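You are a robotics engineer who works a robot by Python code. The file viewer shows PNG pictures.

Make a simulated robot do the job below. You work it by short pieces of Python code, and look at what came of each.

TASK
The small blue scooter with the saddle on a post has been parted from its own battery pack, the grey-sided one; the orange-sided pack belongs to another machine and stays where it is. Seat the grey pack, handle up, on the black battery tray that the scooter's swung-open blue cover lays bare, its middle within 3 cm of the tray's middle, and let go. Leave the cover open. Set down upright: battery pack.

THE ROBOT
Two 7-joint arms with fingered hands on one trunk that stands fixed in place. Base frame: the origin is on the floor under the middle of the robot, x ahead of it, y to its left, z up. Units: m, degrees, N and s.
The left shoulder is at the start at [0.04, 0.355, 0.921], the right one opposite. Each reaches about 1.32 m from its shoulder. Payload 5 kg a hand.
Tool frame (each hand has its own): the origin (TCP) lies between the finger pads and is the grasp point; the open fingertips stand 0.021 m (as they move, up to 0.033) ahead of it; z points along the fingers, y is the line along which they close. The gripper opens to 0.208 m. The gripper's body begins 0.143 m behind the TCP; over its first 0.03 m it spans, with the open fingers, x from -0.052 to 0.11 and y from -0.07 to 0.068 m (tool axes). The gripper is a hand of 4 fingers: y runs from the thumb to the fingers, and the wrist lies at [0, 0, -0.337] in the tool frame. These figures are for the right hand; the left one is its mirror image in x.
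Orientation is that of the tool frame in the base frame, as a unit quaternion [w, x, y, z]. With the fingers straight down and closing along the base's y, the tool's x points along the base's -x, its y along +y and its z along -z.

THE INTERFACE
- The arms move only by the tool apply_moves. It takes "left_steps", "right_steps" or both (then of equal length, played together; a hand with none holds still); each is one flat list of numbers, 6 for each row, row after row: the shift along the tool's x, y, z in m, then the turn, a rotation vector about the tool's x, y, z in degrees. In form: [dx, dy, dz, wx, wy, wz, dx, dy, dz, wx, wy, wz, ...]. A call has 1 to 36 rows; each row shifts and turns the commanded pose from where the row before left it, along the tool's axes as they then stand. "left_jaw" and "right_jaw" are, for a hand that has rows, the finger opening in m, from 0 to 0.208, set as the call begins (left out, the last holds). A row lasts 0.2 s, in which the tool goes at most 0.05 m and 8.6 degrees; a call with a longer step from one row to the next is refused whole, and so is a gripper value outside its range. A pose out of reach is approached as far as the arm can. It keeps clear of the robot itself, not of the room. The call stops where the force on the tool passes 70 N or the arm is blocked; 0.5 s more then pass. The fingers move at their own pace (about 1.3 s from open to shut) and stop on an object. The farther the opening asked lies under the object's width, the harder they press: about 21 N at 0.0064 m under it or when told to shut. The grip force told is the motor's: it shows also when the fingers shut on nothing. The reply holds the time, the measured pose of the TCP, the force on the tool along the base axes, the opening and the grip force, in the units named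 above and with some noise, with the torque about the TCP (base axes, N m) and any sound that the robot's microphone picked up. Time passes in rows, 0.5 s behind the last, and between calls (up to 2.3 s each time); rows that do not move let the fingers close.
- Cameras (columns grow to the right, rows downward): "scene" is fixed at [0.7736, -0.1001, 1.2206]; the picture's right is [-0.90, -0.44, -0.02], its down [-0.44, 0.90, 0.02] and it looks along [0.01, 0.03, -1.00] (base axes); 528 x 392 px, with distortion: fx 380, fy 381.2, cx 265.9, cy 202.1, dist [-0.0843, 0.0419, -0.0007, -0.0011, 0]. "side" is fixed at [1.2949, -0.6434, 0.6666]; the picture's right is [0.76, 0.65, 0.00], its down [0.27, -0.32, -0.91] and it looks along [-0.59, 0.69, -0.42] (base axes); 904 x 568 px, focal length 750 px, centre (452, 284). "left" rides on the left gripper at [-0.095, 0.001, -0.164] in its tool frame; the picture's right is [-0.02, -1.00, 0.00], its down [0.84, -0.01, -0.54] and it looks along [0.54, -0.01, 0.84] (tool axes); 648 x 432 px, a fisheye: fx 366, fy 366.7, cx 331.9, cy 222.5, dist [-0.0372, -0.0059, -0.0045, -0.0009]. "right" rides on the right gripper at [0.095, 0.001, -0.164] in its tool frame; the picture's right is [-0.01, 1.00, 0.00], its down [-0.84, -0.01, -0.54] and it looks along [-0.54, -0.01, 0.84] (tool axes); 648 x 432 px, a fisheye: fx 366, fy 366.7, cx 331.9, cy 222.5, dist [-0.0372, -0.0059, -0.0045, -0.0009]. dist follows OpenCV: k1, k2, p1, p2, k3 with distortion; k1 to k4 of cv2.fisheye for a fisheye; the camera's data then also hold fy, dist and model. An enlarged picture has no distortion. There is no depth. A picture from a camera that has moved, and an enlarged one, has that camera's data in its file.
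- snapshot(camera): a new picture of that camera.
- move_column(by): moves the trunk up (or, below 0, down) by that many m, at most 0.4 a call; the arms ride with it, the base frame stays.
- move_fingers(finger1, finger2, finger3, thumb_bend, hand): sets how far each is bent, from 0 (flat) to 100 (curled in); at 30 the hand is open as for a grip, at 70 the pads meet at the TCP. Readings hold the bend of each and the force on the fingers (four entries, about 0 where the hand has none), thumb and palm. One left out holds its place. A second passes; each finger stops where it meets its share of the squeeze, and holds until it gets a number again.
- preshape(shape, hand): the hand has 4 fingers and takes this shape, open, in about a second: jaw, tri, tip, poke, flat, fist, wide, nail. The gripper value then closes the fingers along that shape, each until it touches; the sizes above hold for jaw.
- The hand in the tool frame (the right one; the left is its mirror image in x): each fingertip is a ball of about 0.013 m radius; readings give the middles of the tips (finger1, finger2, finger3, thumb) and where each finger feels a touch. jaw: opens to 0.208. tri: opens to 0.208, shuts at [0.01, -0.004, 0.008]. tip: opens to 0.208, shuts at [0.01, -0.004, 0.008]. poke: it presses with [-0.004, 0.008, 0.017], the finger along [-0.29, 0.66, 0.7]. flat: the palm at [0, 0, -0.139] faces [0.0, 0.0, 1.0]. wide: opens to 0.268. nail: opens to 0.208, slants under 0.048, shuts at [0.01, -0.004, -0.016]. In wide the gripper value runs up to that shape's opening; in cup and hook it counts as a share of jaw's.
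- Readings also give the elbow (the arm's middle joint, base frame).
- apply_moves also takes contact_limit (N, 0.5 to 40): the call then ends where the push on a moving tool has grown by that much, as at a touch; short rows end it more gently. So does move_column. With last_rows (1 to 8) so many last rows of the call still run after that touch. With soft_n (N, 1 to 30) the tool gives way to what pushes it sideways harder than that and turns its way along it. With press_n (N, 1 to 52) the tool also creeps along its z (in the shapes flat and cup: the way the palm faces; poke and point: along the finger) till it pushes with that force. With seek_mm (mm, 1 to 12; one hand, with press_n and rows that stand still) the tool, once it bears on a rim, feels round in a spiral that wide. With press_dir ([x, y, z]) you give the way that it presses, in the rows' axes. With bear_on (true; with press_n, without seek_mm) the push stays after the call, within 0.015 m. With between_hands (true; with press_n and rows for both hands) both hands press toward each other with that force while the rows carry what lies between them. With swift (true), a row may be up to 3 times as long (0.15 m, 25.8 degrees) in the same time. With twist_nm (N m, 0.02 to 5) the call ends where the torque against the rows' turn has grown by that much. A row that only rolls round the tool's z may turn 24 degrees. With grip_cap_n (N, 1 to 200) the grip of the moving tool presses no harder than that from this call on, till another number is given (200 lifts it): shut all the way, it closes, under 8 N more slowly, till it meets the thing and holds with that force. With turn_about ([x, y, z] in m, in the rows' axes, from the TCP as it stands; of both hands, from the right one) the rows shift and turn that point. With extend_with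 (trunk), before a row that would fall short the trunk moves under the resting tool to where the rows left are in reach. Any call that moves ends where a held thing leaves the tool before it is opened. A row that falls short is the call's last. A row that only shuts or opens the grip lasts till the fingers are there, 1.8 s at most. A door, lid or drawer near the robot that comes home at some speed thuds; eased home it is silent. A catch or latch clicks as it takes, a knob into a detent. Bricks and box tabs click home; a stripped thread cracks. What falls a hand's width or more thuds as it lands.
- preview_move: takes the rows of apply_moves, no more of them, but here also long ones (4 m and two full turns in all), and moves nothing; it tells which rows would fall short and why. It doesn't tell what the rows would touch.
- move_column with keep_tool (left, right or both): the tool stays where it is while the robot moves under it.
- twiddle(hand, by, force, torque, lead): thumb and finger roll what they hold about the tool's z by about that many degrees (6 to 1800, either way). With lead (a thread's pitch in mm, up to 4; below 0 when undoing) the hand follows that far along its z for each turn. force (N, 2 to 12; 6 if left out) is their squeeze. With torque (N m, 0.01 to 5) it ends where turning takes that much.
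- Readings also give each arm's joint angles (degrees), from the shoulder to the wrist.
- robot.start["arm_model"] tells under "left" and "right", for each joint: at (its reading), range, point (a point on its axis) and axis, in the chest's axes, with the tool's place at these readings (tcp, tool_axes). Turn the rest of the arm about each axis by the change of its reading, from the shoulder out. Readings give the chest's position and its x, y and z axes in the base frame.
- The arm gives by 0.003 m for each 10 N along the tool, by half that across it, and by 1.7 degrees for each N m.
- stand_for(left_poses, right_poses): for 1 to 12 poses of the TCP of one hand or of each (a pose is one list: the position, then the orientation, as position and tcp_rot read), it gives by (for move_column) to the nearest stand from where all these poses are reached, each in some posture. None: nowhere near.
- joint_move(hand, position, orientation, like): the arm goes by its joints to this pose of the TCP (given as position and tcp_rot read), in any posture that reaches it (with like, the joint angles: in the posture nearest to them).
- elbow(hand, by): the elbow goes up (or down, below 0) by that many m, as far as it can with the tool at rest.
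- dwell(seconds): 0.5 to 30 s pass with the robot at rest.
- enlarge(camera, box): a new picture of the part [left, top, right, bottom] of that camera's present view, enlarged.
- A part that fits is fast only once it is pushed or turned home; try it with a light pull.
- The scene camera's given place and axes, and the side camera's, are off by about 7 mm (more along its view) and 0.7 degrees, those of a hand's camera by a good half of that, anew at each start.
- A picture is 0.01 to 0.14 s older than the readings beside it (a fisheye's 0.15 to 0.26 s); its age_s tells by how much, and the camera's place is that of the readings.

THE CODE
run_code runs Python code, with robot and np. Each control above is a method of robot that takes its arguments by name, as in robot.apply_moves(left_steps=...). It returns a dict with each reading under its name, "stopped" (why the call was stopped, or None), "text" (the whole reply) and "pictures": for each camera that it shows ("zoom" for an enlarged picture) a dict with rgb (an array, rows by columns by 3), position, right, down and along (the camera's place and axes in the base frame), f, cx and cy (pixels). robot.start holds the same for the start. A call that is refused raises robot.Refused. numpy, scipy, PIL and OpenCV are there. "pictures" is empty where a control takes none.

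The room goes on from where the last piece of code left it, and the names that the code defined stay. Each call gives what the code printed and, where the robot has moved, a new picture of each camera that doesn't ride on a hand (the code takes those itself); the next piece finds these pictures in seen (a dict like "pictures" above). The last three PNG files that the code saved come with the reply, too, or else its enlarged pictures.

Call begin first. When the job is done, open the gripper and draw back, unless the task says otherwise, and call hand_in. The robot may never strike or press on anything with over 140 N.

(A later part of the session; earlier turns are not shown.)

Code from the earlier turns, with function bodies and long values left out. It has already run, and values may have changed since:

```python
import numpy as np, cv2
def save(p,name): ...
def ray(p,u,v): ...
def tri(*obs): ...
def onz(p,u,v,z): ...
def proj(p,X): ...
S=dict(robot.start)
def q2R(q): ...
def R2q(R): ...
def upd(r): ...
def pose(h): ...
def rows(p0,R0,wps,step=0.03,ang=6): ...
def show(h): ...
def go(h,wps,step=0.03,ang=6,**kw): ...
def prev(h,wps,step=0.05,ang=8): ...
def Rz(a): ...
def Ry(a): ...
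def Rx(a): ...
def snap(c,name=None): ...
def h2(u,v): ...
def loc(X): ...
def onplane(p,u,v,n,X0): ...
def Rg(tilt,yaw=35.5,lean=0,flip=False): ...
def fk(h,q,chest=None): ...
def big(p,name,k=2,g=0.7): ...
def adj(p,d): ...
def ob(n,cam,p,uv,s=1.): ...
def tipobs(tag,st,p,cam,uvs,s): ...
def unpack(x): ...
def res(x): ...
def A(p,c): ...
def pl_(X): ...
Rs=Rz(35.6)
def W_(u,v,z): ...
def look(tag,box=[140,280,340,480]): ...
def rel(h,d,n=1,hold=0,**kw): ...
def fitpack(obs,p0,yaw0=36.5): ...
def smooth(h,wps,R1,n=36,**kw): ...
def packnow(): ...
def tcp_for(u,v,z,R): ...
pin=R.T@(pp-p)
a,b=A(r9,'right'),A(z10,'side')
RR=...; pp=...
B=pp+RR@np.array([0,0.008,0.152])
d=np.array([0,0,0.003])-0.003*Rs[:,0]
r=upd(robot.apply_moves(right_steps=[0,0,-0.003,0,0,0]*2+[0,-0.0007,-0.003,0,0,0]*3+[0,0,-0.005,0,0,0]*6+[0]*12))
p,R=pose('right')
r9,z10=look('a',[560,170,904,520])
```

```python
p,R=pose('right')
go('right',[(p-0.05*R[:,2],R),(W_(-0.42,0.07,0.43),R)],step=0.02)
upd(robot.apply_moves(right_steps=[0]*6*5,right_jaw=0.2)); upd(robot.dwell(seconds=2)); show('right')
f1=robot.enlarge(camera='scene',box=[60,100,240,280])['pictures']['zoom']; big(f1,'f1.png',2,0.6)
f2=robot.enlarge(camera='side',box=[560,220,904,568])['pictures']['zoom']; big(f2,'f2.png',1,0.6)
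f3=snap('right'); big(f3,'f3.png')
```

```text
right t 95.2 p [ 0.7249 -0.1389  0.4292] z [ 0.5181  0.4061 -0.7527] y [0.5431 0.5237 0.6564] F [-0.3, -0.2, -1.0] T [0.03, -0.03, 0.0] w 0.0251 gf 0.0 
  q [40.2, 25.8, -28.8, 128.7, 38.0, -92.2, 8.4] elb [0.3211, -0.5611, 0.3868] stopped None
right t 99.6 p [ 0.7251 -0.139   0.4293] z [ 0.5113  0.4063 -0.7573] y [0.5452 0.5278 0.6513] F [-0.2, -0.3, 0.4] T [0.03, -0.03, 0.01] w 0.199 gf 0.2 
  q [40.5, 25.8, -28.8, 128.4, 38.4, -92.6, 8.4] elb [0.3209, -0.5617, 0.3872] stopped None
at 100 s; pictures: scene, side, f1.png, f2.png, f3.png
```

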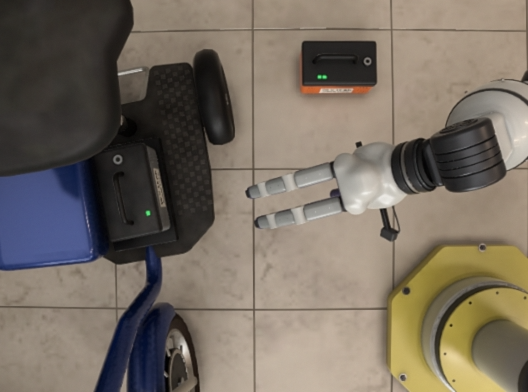

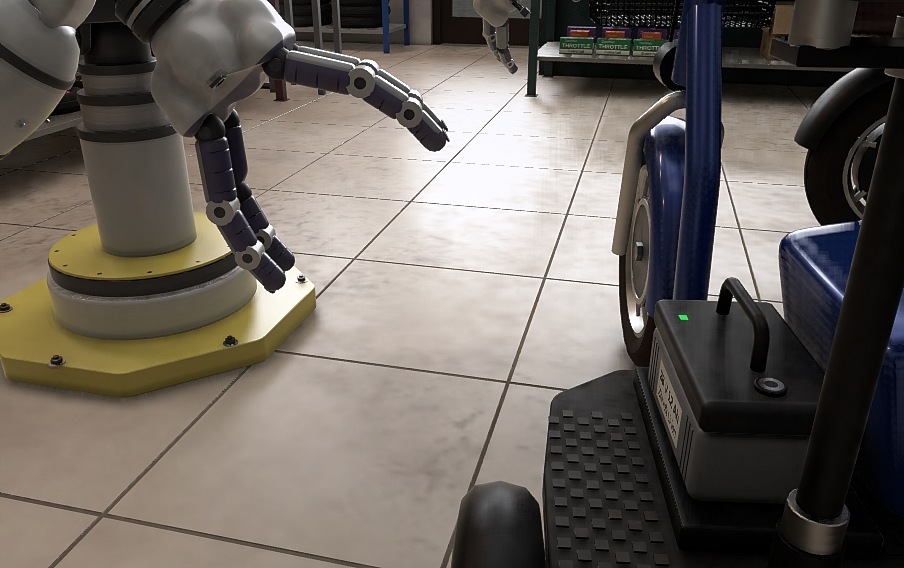

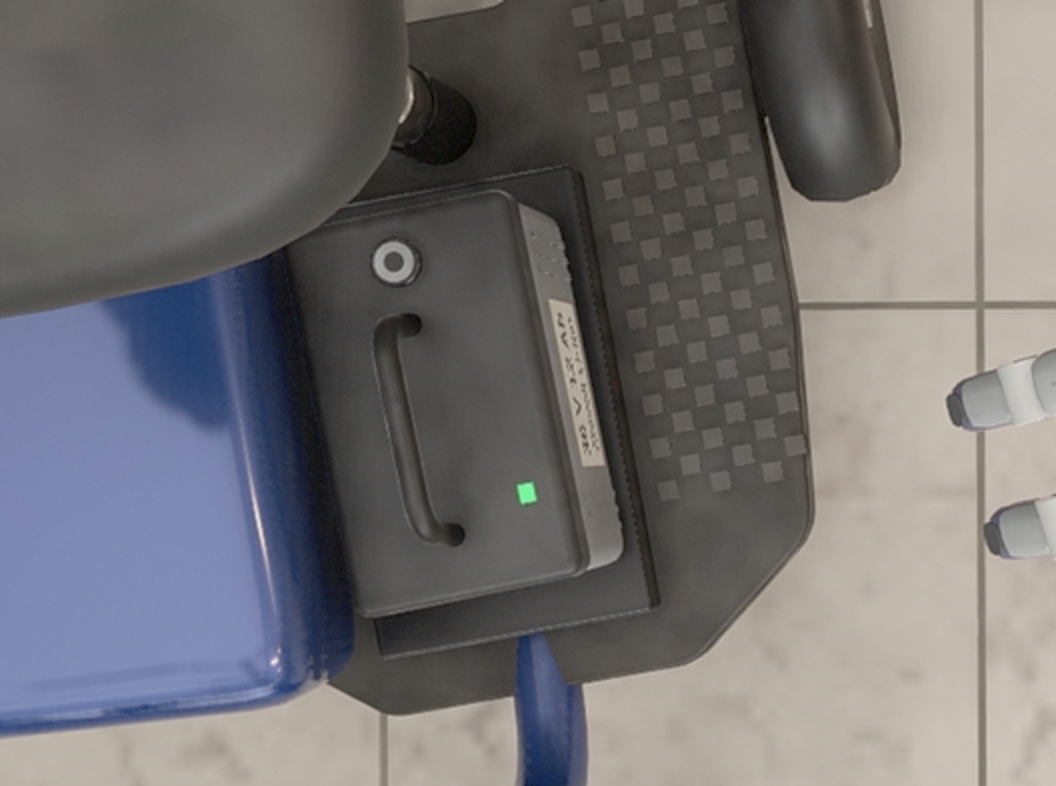

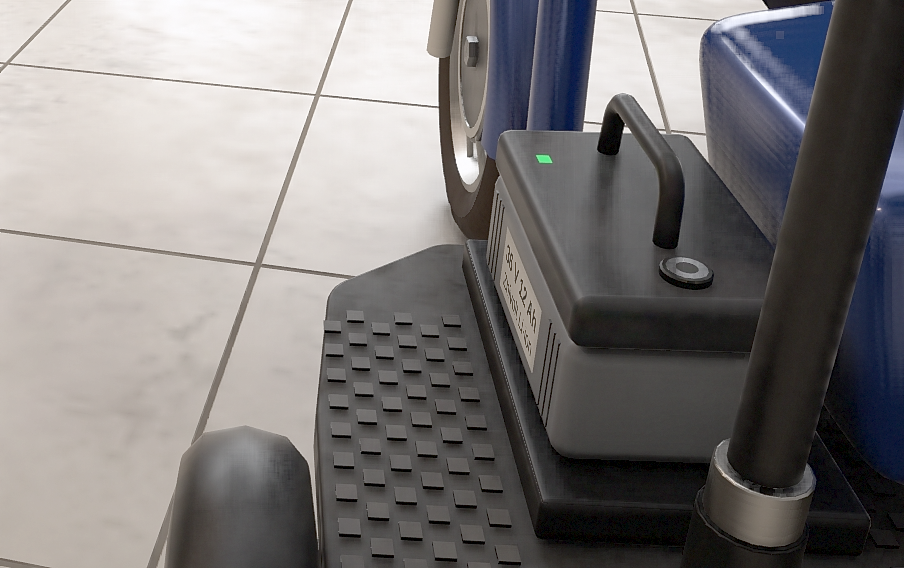

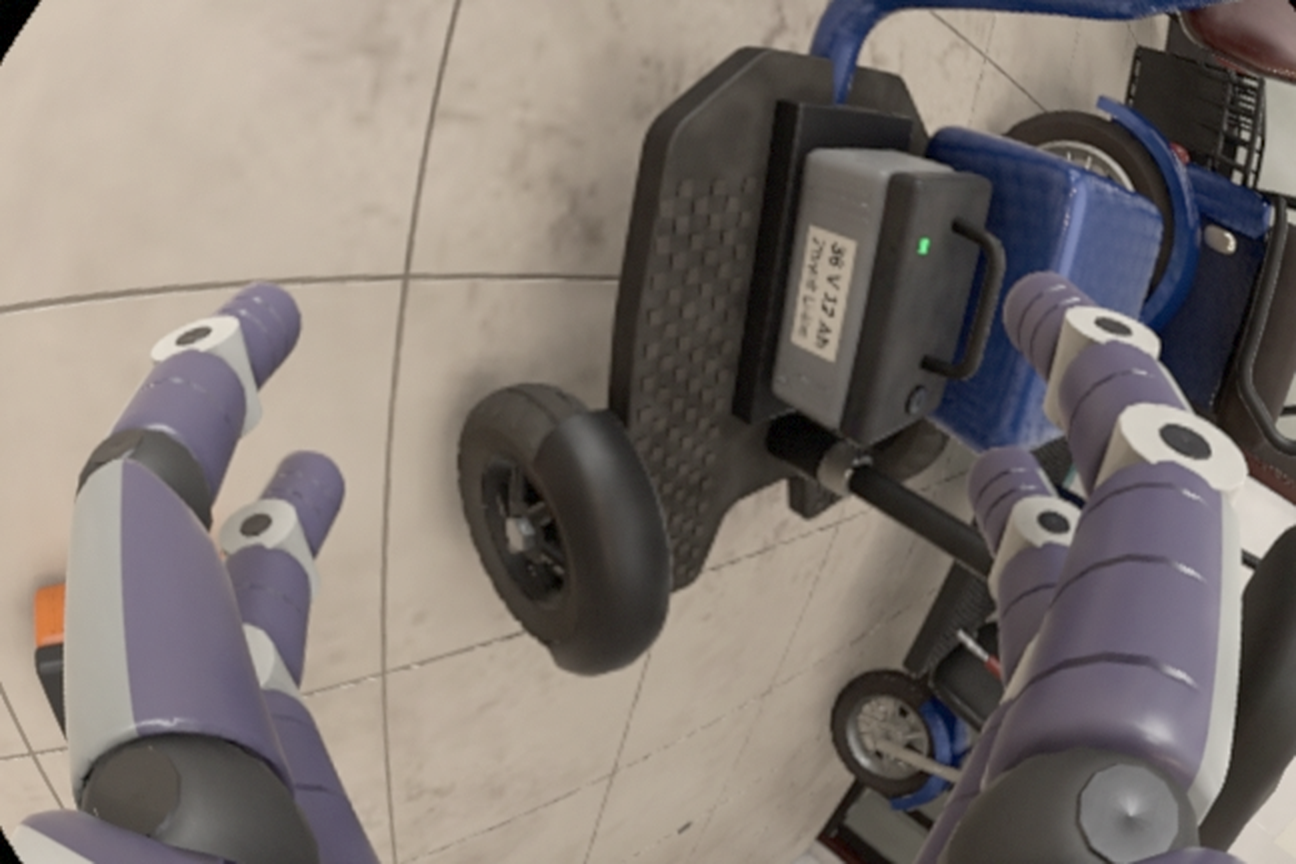

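```python
a,b,c=A(f1,'scene'),A(f2,'side'),A(f3,'right')
pp,RR=fitpack([('led',a,h2(527,493),1),('lock',a,h2(394,262),1),('f1',a,h2(410,325),2),('f2',a,h2(453,534),2),('led',b,(544,159),2),('lock',b,(686,268),2),('f1',b,(665,243),2),('f2',b,(608,150),2),('led',c,h2(924,246),1),('lock',c,h2(917,401),1.5)],pp)
l=loc(pp); print('offset',l,np.hypot(l[0],l[1]))
```

```text
fit [ 1.0974  0.0387  0.1987 -0.3465  0.506  37.6672] res [ 0.3 -1.   1.6 -0.2  0.2 -0.3  0.6 -0.2  0.5 -0.3  0.6  0.1  1.1 -0.8
  0.   0.2  0.3 -1.1  0.5 -0.9]
offset [-0.0135 -0.0018  0.1987] 0.013586342129185964
at 100 s; pictures: none, as the robot has not moved
```

Request:
hand_in()

```text
Handed in.
```

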